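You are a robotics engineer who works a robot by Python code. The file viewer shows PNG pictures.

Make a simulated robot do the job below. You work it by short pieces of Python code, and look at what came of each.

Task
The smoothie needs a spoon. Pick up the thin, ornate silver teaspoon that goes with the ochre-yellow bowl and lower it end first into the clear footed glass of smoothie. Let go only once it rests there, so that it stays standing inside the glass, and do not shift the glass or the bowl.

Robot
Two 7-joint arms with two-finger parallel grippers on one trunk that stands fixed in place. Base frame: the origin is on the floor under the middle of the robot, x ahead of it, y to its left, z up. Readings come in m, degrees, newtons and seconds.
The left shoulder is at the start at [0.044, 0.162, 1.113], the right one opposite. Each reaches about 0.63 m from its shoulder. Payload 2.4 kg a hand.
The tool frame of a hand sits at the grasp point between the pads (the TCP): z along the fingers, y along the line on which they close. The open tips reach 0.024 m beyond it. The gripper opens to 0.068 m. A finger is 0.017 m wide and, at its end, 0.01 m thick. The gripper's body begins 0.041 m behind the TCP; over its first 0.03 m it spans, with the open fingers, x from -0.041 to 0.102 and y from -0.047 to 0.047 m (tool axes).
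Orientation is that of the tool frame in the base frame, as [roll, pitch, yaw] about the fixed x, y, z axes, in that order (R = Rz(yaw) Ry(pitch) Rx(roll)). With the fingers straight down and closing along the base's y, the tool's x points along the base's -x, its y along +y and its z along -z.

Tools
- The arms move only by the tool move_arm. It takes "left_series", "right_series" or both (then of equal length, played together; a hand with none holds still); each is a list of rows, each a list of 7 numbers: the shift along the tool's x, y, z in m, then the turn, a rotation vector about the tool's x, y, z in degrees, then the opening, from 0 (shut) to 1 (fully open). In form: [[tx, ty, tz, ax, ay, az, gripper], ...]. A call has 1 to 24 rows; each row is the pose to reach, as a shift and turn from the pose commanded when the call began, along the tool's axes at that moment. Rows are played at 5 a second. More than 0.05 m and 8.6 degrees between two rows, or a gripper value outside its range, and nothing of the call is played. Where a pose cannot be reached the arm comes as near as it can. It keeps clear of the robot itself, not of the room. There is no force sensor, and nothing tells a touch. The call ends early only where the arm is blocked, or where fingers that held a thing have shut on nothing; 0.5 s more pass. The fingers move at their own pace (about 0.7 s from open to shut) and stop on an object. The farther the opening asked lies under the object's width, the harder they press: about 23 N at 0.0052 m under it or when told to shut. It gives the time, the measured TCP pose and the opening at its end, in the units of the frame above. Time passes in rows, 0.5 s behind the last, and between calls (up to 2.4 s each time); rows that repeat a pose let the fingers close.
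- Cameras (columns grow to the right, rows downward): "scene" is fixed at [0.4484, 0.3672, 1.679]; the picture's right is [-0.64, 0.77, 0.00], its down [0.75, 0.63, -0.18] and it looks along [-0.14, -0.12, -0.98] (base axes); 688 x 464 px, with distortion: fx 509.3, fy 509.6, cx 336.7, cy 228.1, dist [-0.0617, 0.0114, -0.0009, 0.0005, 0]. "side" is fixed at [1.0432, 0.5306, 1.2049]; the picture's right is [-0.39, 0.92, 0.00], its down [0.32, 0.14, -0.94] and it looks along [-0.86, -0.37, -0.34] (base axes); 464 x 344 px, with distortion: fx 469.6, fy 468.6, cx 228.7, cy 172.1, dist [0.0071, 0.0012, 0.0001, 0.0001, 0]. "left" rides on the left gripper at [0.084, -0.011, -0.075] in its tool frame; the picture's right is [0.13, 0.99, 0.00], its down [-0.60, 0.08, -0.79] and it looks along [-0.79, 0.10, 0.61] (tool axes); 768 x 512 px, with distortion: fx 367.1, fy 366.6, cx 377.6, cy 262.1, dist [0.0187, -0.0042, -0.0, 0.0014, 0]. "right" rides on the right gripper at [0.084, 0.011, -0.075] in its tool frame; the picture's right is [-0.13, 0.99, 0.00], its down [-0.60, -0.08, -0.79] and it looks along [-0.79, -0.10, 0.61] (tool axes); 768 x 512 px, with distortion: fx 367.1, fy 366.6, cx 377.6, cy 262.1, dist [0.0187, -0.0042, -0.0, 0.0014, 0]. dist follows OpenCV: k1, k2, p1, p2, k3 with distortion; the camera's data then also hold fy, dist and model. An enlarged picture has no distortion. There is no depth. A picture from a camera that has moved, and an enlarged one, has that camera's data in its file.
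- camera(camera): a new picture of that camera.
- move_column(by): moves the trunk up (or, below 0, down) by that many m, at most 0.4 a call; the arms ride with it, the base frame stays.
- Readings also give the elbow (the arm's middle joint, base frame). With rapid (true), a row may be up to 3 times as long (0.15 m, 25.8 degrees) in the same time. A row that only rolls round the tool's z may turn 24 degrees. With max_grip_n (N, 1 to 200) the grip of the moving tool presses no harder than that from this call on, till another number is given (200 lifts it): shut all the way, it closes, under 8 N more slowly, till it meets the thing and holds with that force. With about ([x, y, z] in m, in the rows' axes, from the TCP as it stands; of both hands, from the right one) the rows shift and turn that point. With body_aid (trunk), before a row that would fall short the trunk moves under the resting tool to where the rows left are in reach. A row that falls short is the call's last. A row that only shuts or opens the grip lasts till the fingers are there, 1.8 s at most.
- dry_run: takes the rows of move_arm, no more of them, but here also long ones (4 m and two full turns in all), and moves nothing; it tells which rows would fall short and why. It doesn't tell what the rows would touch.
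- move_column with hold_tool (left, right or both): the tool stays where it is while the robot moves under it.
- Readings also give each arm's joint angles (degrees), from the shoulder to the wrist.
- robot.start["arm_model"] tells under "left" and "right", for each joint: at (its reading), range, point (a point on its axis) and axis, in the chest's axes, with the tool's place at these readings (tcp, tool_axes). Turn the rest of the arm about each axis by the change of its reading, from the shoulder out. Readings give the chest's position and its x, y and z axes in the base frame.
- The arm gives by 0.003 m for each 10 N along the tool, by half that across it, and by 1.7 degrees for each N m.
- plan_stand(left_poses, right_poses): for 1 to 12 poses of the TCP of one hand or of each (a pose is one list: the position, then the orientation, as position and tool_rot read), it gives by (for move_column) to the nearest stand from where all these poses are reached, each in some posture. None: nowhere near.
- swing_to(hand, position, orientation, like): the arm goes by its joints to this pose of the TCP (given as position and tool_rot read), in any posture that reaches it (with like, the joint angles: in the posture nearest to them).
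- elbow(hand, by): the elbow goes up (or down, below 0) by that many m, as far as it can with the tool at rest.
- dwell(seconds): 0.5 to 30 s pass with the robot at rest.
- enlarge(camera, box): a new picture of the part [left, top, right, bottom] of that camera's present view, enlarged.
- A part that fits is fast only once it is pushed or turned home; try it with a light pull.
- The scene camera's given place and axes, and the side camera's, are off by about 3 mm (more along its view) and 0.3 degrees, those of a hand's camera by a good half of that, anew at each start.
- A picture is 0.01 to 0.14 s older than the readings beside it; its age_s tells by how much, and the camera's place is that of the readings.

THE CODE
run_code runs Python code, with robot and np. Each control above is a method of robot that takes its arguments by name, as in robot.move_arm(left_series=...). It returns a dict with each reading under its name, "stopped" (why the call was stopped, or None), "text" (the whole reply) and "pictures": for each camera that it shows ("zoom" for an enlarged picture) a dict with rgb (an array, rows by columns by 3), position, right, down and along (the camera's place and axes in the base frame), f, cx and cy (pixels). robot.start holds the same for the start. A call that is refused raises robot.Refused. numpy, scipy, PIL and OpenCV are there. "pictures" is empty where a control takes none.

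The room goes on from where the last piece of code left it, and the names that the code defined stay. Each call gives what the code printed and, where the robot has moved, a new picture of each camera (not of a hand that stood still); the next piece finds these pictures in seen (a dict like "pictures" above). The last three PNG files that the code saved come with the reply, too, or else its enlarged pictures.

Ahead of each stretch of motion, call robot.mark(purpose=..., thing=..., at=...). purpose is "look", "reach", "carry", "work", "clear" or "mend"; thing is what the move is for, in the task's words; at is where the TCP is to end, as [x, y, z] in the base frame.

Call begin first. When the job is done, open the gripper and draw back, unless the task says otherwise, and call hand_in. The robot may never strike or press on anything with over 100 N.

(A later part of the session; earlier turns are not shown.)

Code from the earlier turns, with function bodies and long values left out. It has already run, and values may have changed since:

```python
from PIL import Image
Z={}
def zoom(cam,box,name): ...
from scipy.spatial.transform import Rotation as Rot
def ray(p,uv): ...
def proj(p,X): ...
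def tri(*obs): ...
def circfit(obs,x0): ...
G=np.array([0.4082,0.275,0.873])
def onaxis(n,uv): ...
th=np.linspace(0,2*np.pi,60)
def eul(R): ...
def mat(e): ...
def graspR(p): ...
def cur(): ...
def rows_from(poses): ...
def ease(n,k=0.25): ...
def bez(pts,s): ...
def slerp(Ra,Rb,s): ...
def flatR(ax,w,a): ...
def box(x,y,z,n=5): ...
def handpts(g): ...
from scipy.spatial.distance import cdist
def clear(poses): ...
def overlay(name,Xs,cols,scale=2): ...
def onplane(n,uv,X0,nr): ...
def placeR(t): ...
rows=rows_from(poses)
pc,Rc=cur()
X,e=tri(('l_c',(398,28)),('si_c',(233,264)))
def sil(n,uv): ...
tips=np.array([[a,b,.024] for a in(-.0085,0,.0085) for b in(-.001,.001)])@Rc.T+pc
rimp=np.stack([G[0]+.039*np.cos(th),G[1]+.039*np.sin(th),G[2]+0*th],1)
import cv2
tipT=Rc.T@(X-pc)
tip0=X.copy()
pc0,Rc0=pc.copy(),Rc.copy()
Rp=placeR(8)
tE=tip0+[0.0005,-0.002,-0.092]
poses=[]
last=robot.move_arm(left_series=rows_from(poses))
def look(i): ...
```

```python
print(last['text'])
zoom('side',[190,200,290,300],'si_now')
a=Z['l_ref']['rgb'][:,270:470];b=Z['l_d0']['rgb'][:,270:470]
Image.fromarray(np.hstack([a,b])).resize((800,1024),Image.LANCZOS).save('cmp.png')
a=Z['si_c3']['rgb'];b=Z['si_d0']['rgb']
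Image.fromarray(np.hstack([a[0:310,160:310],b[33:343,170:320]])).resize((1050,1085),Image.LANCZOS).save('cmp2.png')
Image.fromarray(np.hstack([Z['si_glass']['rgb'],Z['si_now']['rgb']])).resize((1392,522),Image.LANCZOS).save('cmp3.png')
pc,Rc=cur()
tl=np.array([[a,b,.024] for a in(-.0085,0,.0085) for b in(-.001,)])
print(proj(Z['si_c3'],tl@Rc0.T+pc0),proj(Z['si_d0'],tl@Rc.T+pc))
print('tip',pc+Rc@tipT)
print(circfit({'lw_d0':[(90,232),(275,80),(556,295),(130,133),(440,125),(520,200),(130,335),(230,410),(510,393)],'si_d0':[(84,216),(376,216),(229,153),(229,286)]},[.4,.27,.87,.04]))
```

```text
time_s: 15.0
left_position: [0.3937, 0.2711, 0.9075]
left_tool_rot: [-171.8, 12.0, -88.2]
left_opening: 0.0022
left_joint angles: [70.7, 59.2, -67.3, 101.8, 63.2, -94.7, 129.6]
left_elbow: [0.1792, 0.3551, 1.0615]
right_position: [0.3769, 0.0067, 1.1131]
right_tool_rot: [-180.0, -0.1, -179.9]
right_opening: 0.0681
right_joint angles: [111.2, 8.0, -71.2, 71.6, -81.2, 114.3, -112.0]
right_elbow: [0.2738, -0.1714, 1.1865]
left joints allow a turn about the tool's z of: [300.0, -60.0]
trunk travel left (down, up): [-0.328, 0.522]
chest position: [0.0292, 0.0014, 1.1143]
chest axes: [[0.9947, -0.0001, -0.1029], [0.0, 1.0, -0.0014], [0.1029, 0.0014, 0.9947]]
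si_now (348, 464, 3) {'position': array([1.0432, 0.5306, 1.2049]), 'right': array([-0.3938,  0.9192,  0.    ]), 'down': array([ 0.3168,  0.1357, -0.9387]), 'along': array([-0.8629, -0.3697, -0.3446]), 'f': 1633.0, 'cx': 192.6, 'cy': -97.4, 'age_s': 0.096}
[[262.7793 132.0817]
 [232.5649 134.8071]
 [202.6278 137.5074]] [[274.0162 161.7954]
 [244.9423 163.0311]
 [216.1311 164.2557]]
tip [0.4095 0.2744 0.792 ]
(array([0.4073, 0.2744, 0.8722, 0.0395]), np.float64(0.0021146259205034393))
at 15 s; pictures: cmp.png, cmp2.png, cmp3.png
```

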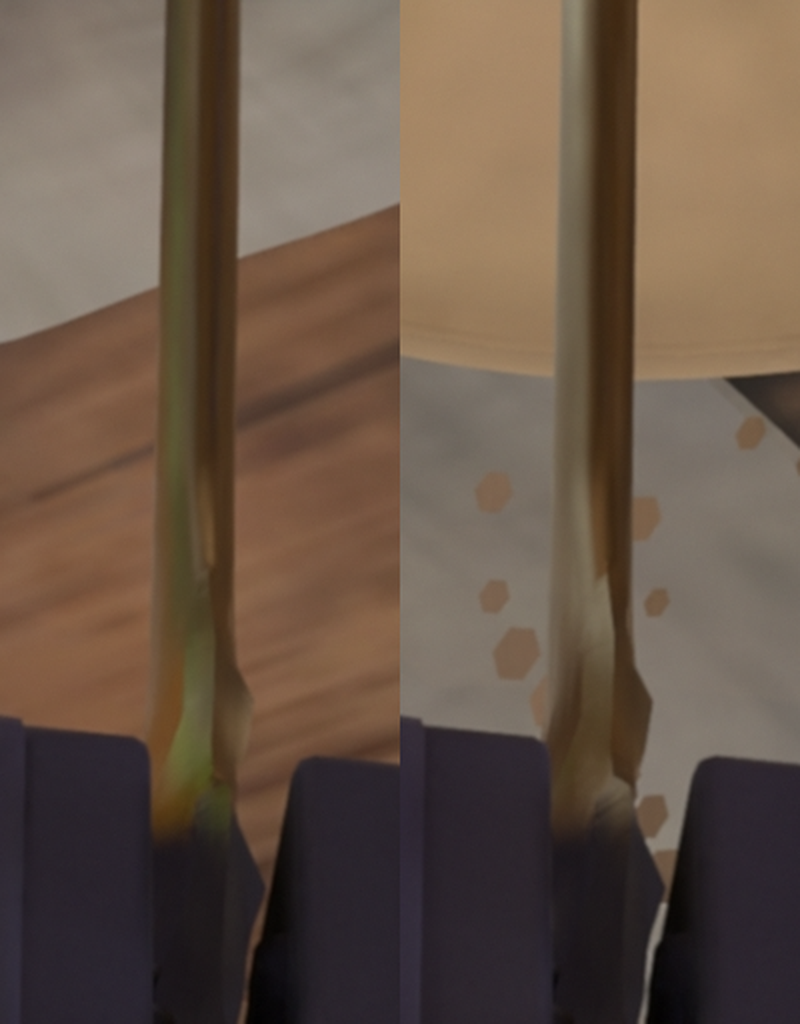

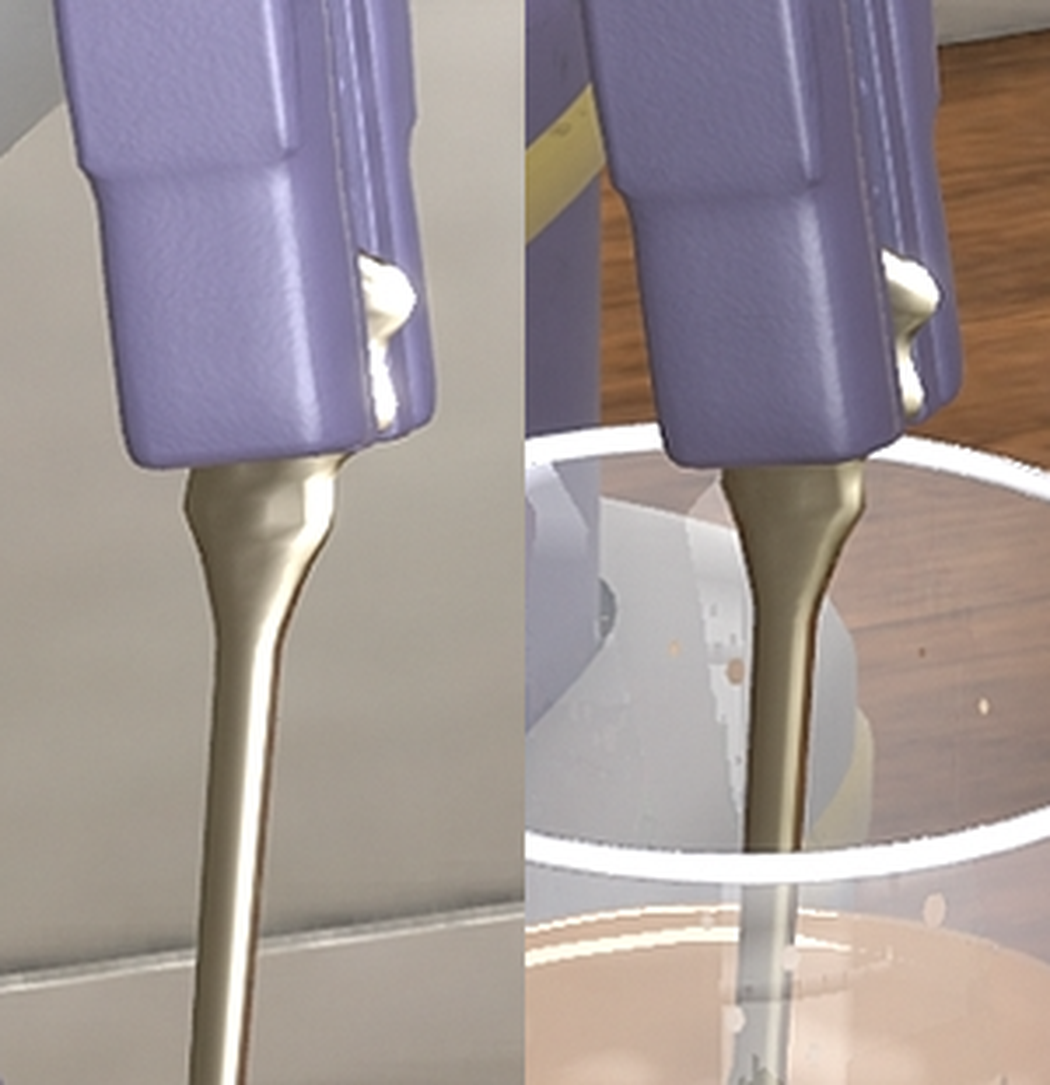

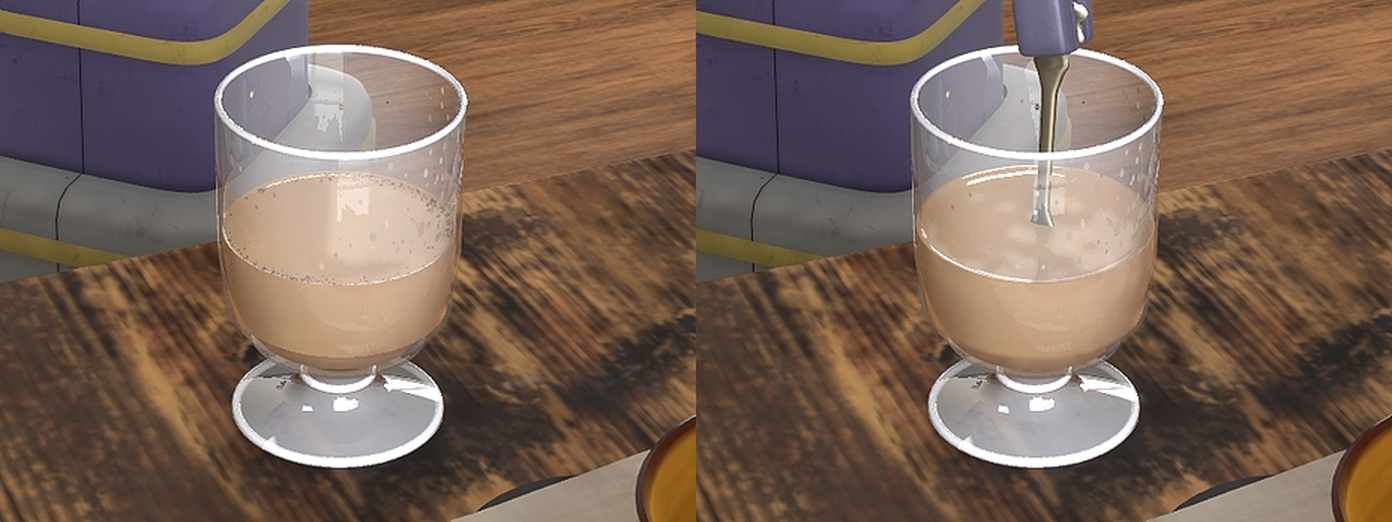

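```python
def down(dz,i,dx=0):
    global last
    p0,R0=cur();T=p0+[dx,0,-dz]
    robot.mark(purpose='carry',thing='silver teaspoon',at=list(map(float,T)))
    last=robot.move_arm(left_series=rows_from([(p0+(T-p0)*s,R0,0) for s in(.4,.75,1)]))
    print(T,last['text'][:200],last['chest position'],last['chest axes'])
    look(i)
    a=Z[f'l_d{i-1}']['rgb'][:,270:470];b=Z[f'l_d{i}']['rgb'][:,270:470]
    Image.fromarray(np.hstack([a,b])).resize((800,1024),Image.LANCZOS).save('cmp.png')
    a=Z[f'si_d{i-1}']['rgb'];b=Z[f'si_d{i}']['rgb']
    Image.fromarray(np.hstack([a,b])).resize((1856,696),Image.LANCZOS).save('cmp2.png')
    Image.fromarray(Z[f'lw_d{i}']['rgb']).save('cmp3.png')
    t=Z['si_d0']['rgb'][70:160,205:268]
    for j in range(i+1):
        m=cv2.matchTemplate(cv2.resize(Z[f'si_d{j}']['rgb'],None,fx=4,fy=4),cv2.resize(t,None,fx=4,fy=4),cv2.TM_CCOEFF_NORMED)
        print(j,'finger shift mm',(np.array(cv2.minMaxLoc(m)[3])/4-[205,70])*770/2812.8/[1,.905])
down(0.005,1)
```

```text
[0.3937 0.2711 0.9025] time_s: 15.8
left_position: [0.3916, 0.2705, 0.9021]
left_tool_rot: [-171.4, 12.0, -88.2]
left_opening: 0.0026
left_joint angles: [70.1, 59.3, -67.5, 101.8, 62.7, -94.0, 129.7]
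left_elbow: [0.1773, 0. [0.0289, 0.001, 1.1142] [[0.9947, -0.0001, -0.1026], [0.0, 1.0, -0.0011], [0.1026, 0.0011, 0.9947]]
l_d1 (512, 768, 3) {'position': array([0.3957, 0.1717, 0.9598]), 'right': array([-0.9775, -0.1258, -0.1695]), 'down': array([-0.2073,  0.4227,  0.8822]), 'along': array([-0.0394,  0.8975, -0.4393]), 'f': 2356.5, 'cx': 336.7, 'cy': 974.6, 'age_s': 0.099}
lw_d1 (512, 768, 3) {'position': array([0.3957, 0.1717, 0.9598]), 'right': array([-0.9775, -0.1258, -0.1695]), 'down': array([-0.2073,  0.4227,  0.8822]), 'along': array([-0.0394,  0.8975, -0.4393]), 'f': 765.8, 'cx': 369.5, 'cy': 545.4, 'age_s': 0.099}
si_d1 (348, 464, 3) {'position': array([1.0432, 0.5306, 1.2049]), 'right': array([-0.3938,  0.9192,  0.    ]), 'down': array([ 0.3168,  0.1357, -0.9387]), 'along': array([-0.8629, -0.3697, -0.3446]), 'f': 2812.8, 'cx': 170.3, 'cy': -65.7, 'age_s': 0.078}
0 finger shift mm [0. 0.]
1 finger shift mm [-0.8897  0.2269]
at 16 s; pictures: scene, left, side, cmp.png, cmp2.png, cmp3.png
```

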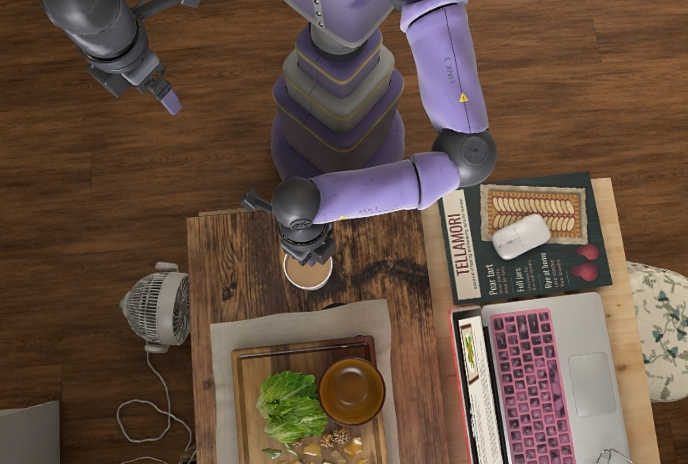

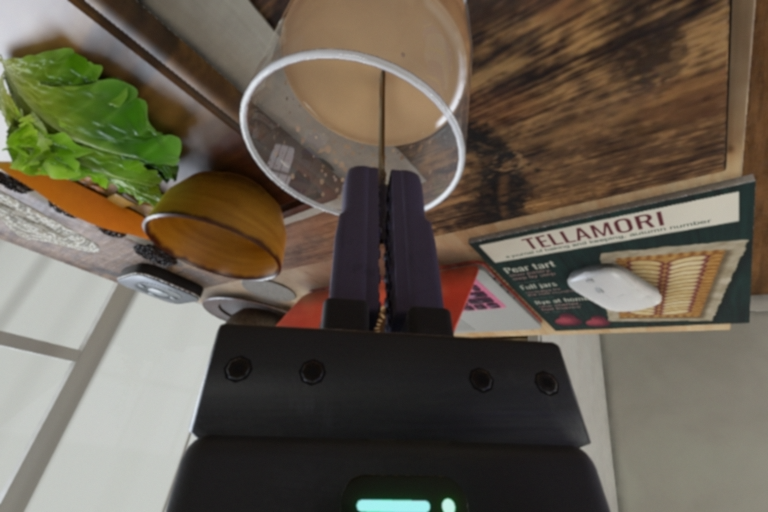

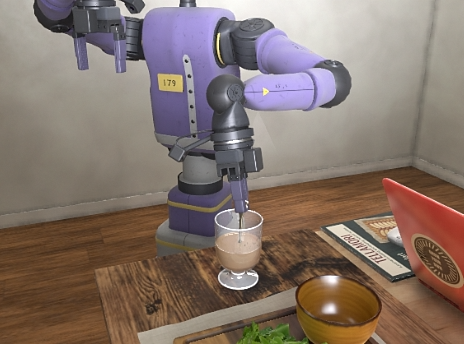

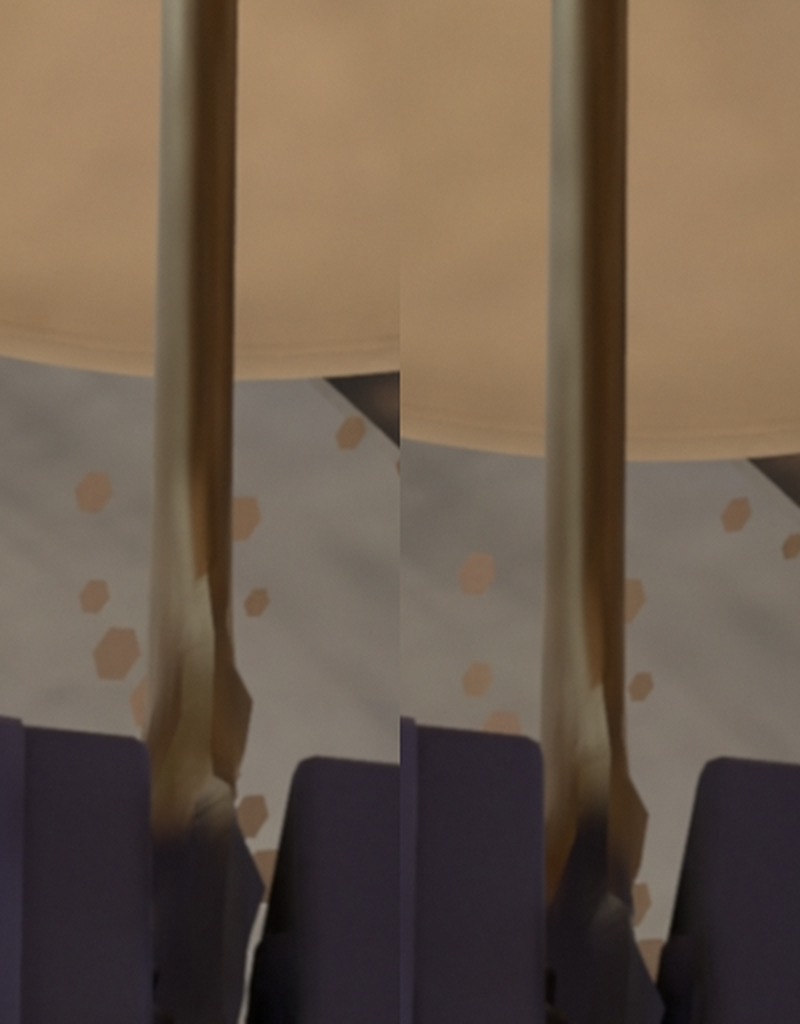

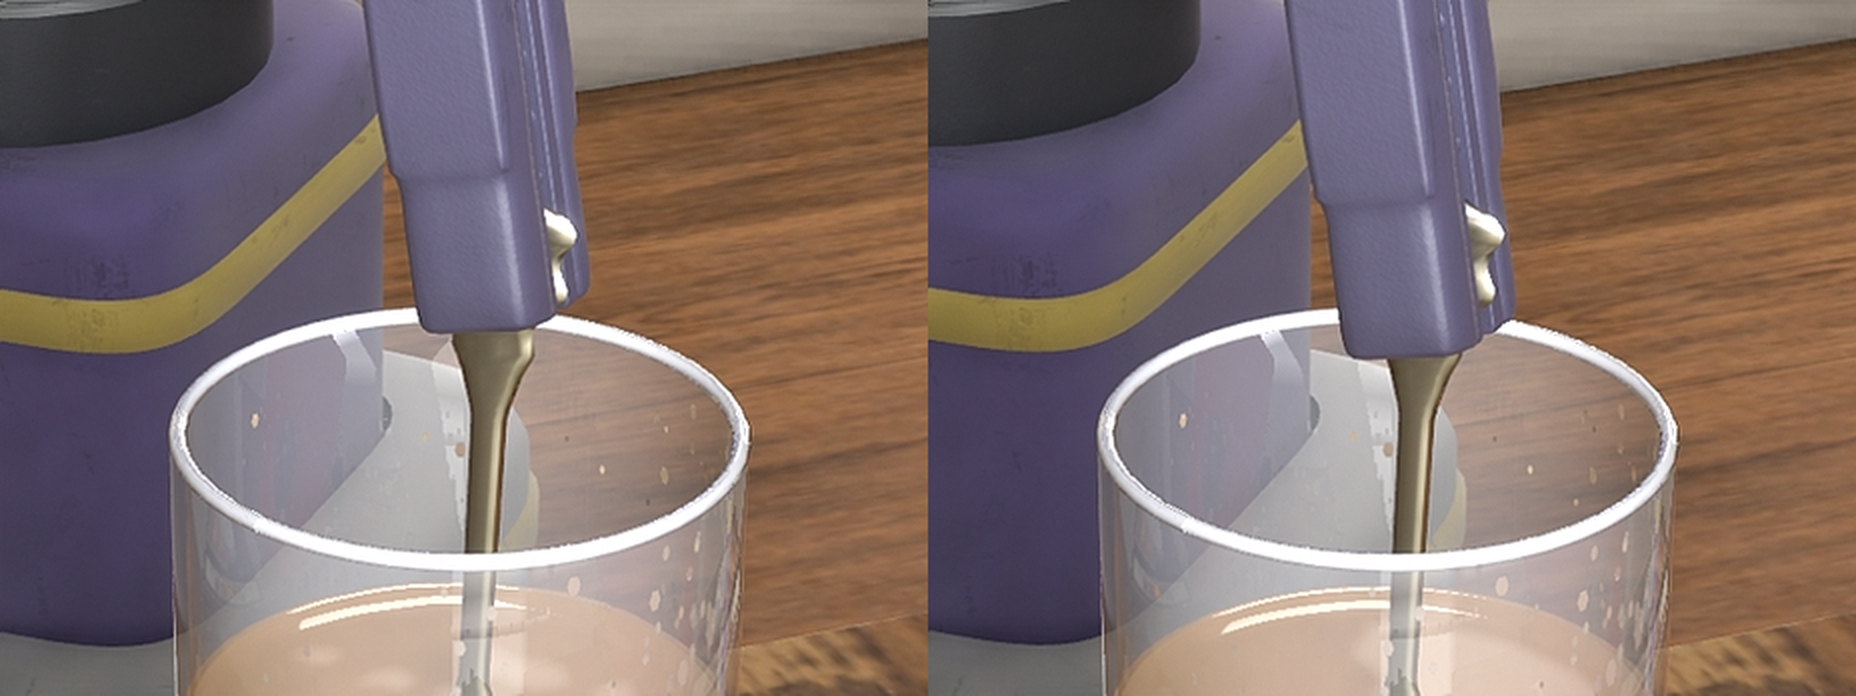

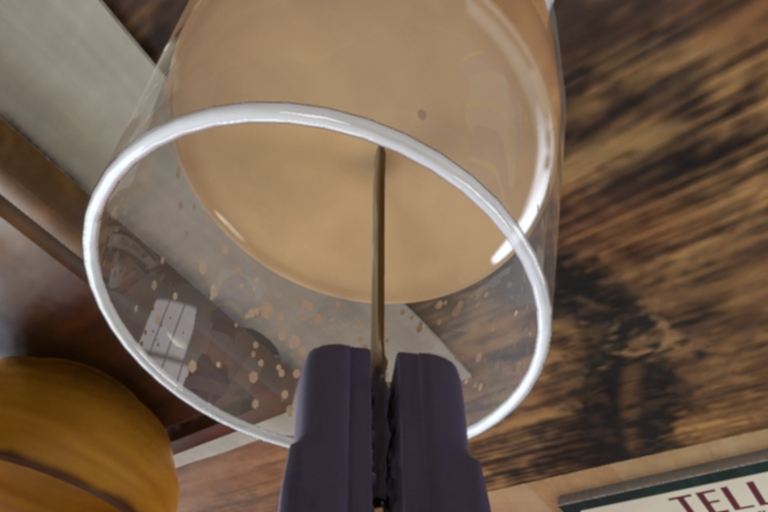

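```python
p0,R0=cur();F0=p0+R0@[0,0,.024];print(F0)
def fp(dx,dz,t,g):
    R=Rot.from_rotvec([0,-t,0],degrees=True).as_matrix()@R0
    return (F0+[dx,0,dz]-R@[0,0,.024],R,g)
poses=[fp(0,0,0,.22),fp(-.001,.003,.5,.22),fp(-.004,.0065,1.5,.22),fp(-.009,.0085,3,.22),fp(-.015,.009,5,.22),fp(-.020,.0095,6.5,.22),fp(-.024,.010,7.5,.22)]
for p,R,g in poses: print(p,R[:,2],round(cdist(handpts(g)@R.T+p,rimp).min(),4))
robot.mark(purpose='clear',thing='silver teaspoon',at=list(map(float,poses[-1][0])))
last=robot.move_arm(left_series=rows_from(poses));print(last['text'][:200])
zoom('left',[150,0,570,260],'l_r');zoom('side',[190,185,295,295],'si_r');
```

```text
[0.395  0.2755 0.8789]
[0.3916 0.2705 0.9021] [ 0.143   0.2102 -0.9671] 0.0061
[0.3904 0.2705 0.9051] [ 0.1514  0.2102 -0.9659] 0.0066
[0.387  0.2705 0.9085] [ 0.1683  0.2102 -0.9631] 0.0078
[0.3814 0.2705 0.9104] [ 0.1934  0.2102 -0.9583] 0.0092
[0.3746 0.2705 0.9107] [ 0.2268  0.2102 -0.951 ] 0.0104
[0.369  0.2705 0.9111] [ 0.2516  0.2102 -0.9447] 0.0119
[0.3646 0.2705 0.9115] [ 0.268   0.2102 -0.9402] 0.0133
time_s: 18.8
left_position: [0.3662, 0.2705, 0.9081]
left_tool_rot: [-164.4, 11.5, -86.8]
left_opening: 0.0156
left_joint angles: [66.2, 68.2, -66.1, 116.6, 59.4, -89.4, 137.5]
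left_elbow: [0.144, 0.3
l_r (512, 768, 3) {'position': array([0.3631, 0.1726, 0.9678]), 'right': array([-0.9492, -0.1258, -0.2883]), 'down': array([-0.3141,  0.4257,  0.8486]), 'along': array([ 0.016 ,  0.8961, -0.4436]), 'f': 674.9, 'cx': 416.6, 'cy': 480.6, 'age_s': 0.079}
si_r (348, 464, 3) {'position': array([1.0432, 0.5306, 1.2049]), 'right': array([-0.3938,  0.9192,  0.    ]), 'down': array([ 0.3168,  0.1357, -0.9387]), 'along': array([-0.8629, -0.3697, -0.3446]), 'f': 1483.0, 'cx': 188.4, 'cy': -40.9, 'age_s': 0.091}
at 19 s; pictures: scene, left, side, l_r.png, si_r.png
```

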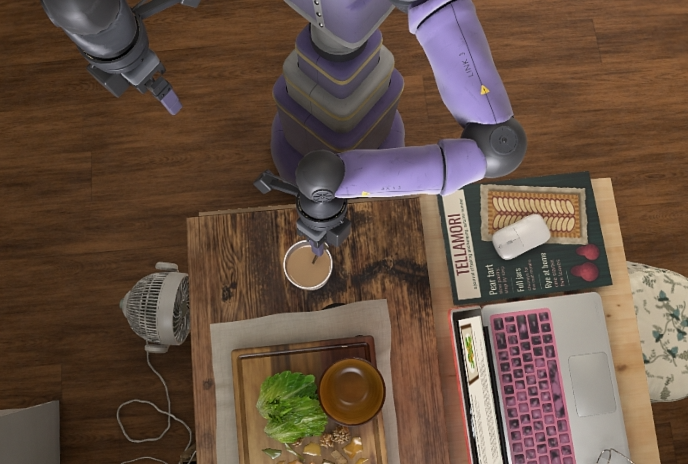

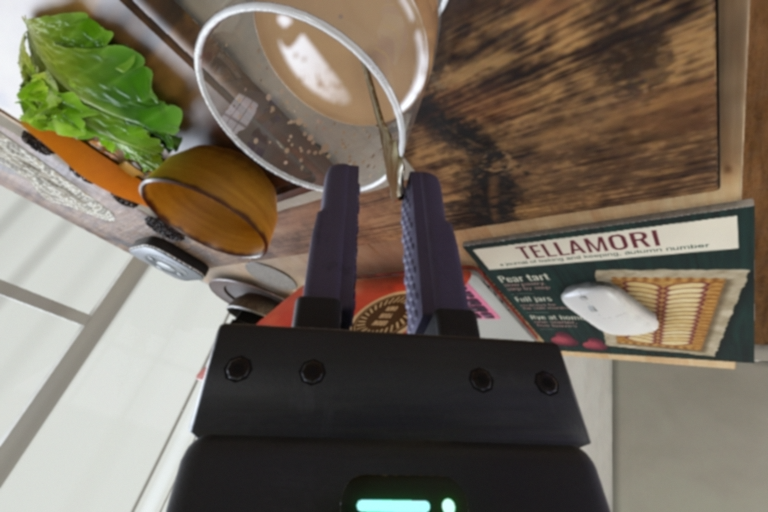

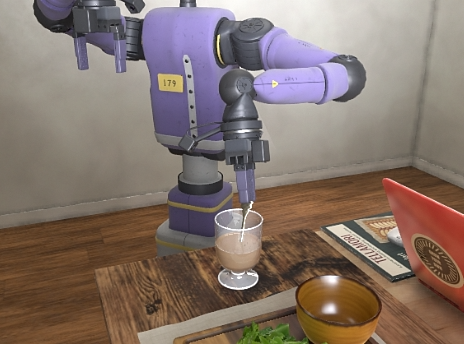

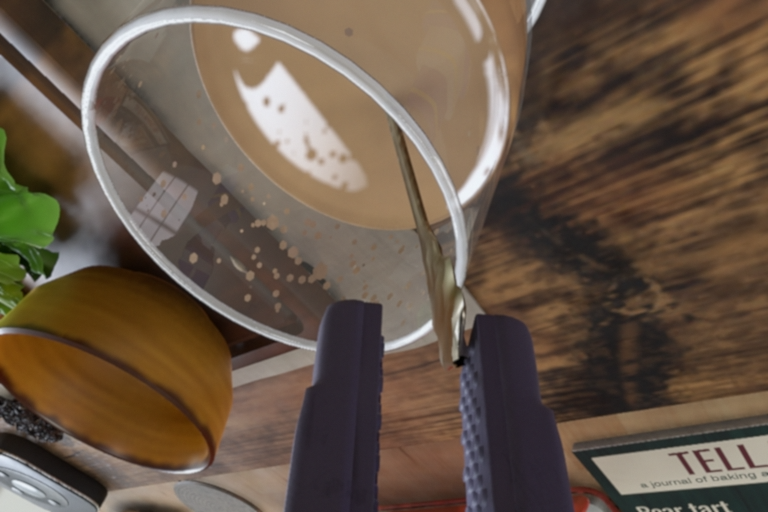

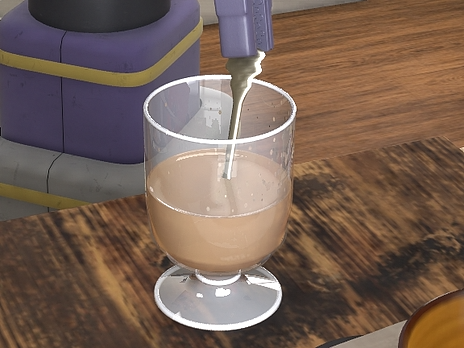

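```python
p0,R0=cur();T=p0+[-0.055,-0.005,0.09]
ss=ease(9,.4)
poses=[(bez([p0,p0+[-.025,0,.025],T],s),R0,min(1,.27+1.6*s)) for s in ss]
for p,R,g in poses: print(p,round(g,2),round(cdist(handpts(g)@R.T+p,rimp).min(),4))
rows=rows_from(poses);d=robot.dry_run(left_series=rows)['text'];print(d)
assert 'every row' in d
robot.mark(purpose='clear',thing='silver teaspoon',at=list(map(float,T)))
last=robot.move_arm(left_series=rows);print(last['text'][:200])
zoom('side',[190,200,290,300],'si_end');zoom('scene',[275,232,341,298],'sc_end');zoom('scene',[305,335,405,435],'scb_end')
for o,(a,b) in enumerate([('si_glass','si_end'),('sc_glass','sc_end'),('sc_spoon','scb_end')]):
    Image.fromarray(np.hstack([Z[a]['rgb'],Z[b]['rgb']])).save(f'end{o}.png')
```

```text
[0.3649 0.2705 0.9094] 0.31 0.0126
[0.361  0.2704 0.9137] 0.44 0.0206
[0.3543 0.2702 0.9219] 0.64 0.0324
[0.345  0.2697 0.9352] 0.92 0.0475
[0.3348 0.2687 0.9519] 1 0.0636
[0.3248 0.2675 0.9702] 1 0.0821
[0.3173 0.2665 0.9852] 1 0.0978
[0.3127 0.2658 0.9948] 1 0.108
[0.3112 0.2655 0.9981] 1 0.1115
every row is in reach
time_s: 20.9
left_position: [0.3113, 0.2651, 0.9996]
left_tool_rot: [-164.0, 11.6, -86.8]
left_opening: 0.0682
left_joint angles: [75.6, 77.1, -55.5, 133.3, 76.4, -104.3, 142.2]
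left_elbow: [0.1155, 0
si_end (348, 464, 3) {'position': array([1.0432, 0.5306, 1.2049]), 'right': array([-0.3938,  0.9192,  0.    ]), 'down': array([ 0.3168,  0.1357, -0.9387]), 'along': array([-0.8629, -0.3697, -0.3446]), 'f': 1633.0, 'cx': 192.6, 'cy': -97.4, 'age_s': 0.071}
sc_end (459, 688, 3) {'position': array([0.4484, 0.3672, 1.679 ]), 'right': array([-0.6433,  0.7656,  0.    ]), 'down': array([ 0.7527,  0.6325, -0.1826]), 'along': array([-0.1398, -0.1175, -0.9832]), 'f': 3530.7, 'cx': 543.3, 'cy': -27.0, 'age_s': 0.096}
scb_end (459, 688, 3) {'position': array([0.4484, 0.3672, 1.679 ]), 'right': array([-0.6433,  0.7656,  0.    ]), 'down': array([ 0.7527,  0.6325, -0.1826]), 'along': array([-0.1398, -0.1175, -0.9832]), 'f': 2286.2, 'cx': 260.9, 'cy': -481.2, 'age_s': 0.096}
at 21 s; pictures: scene, left, side, end0.png, end1.png, end2.png
```

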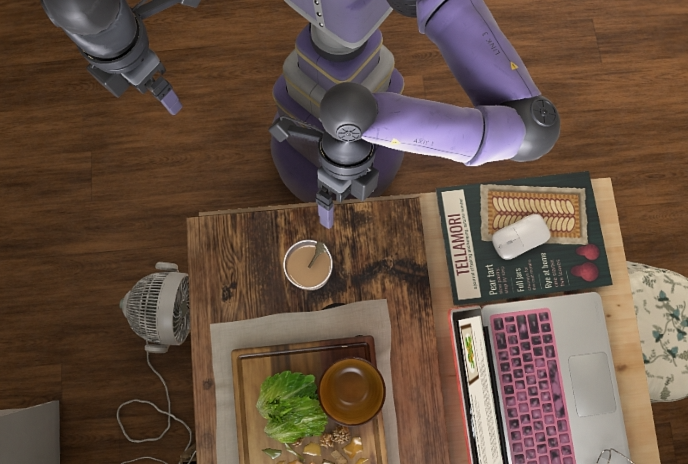

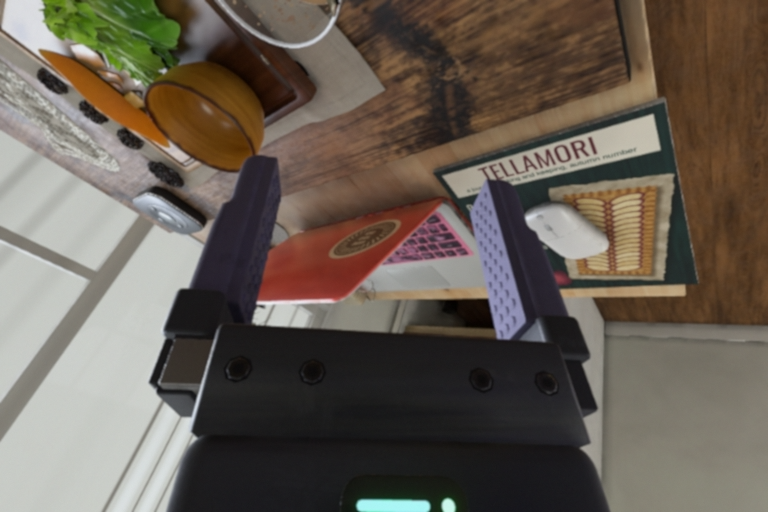

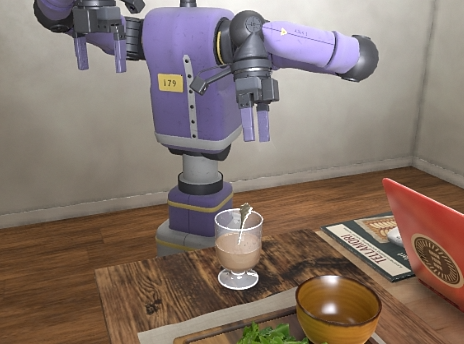

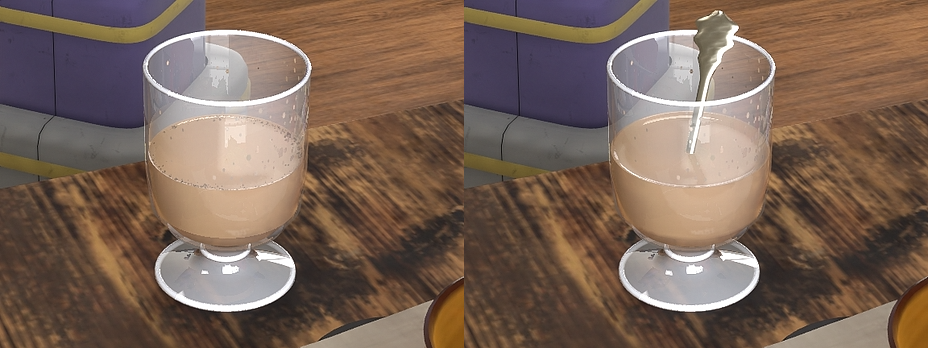

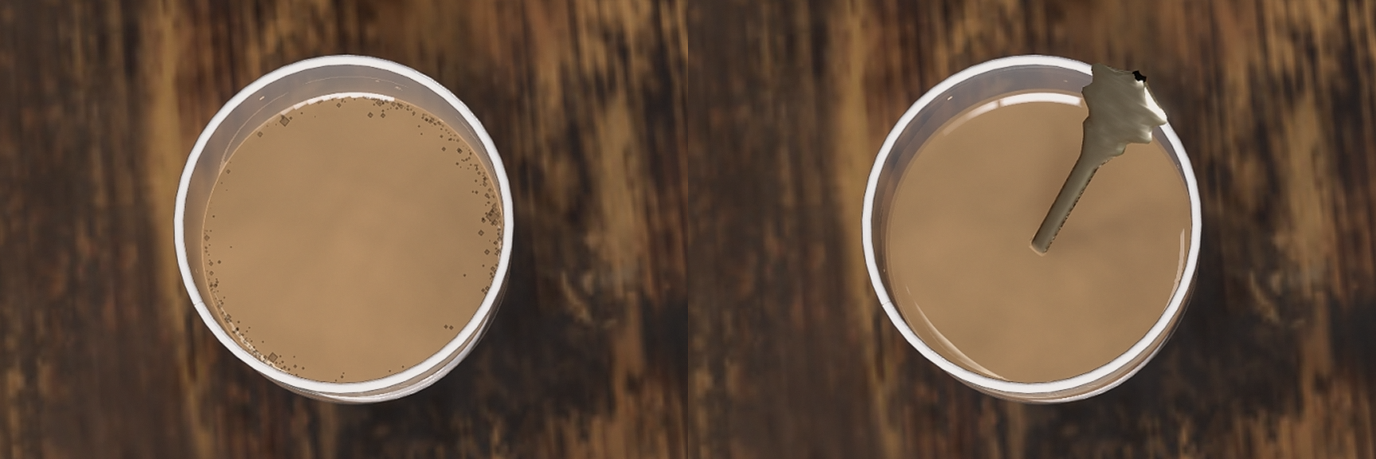

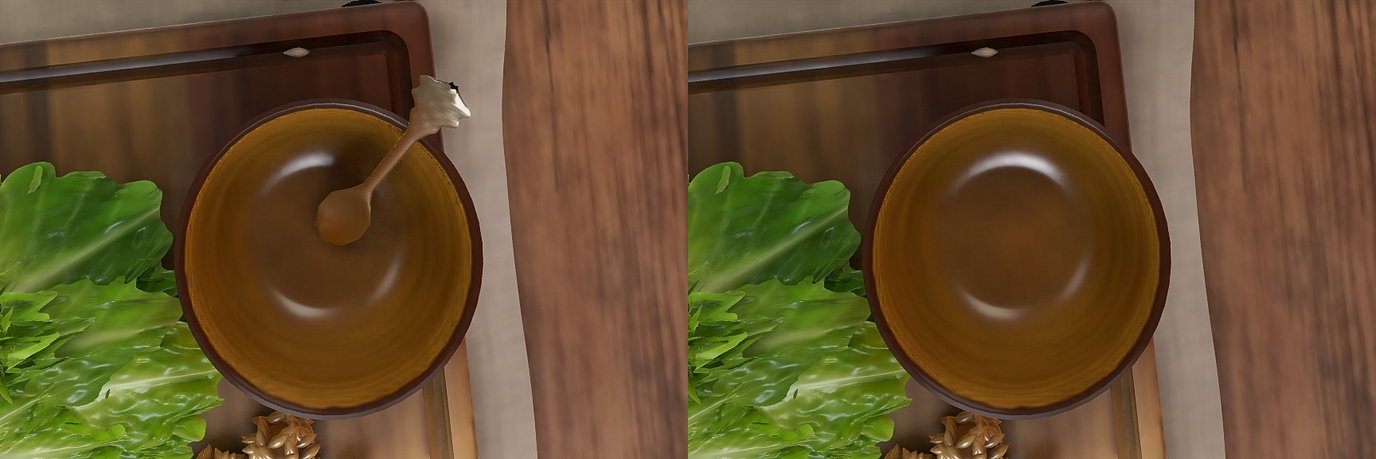

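Request:
hand_in()

```text
Handed in.
```

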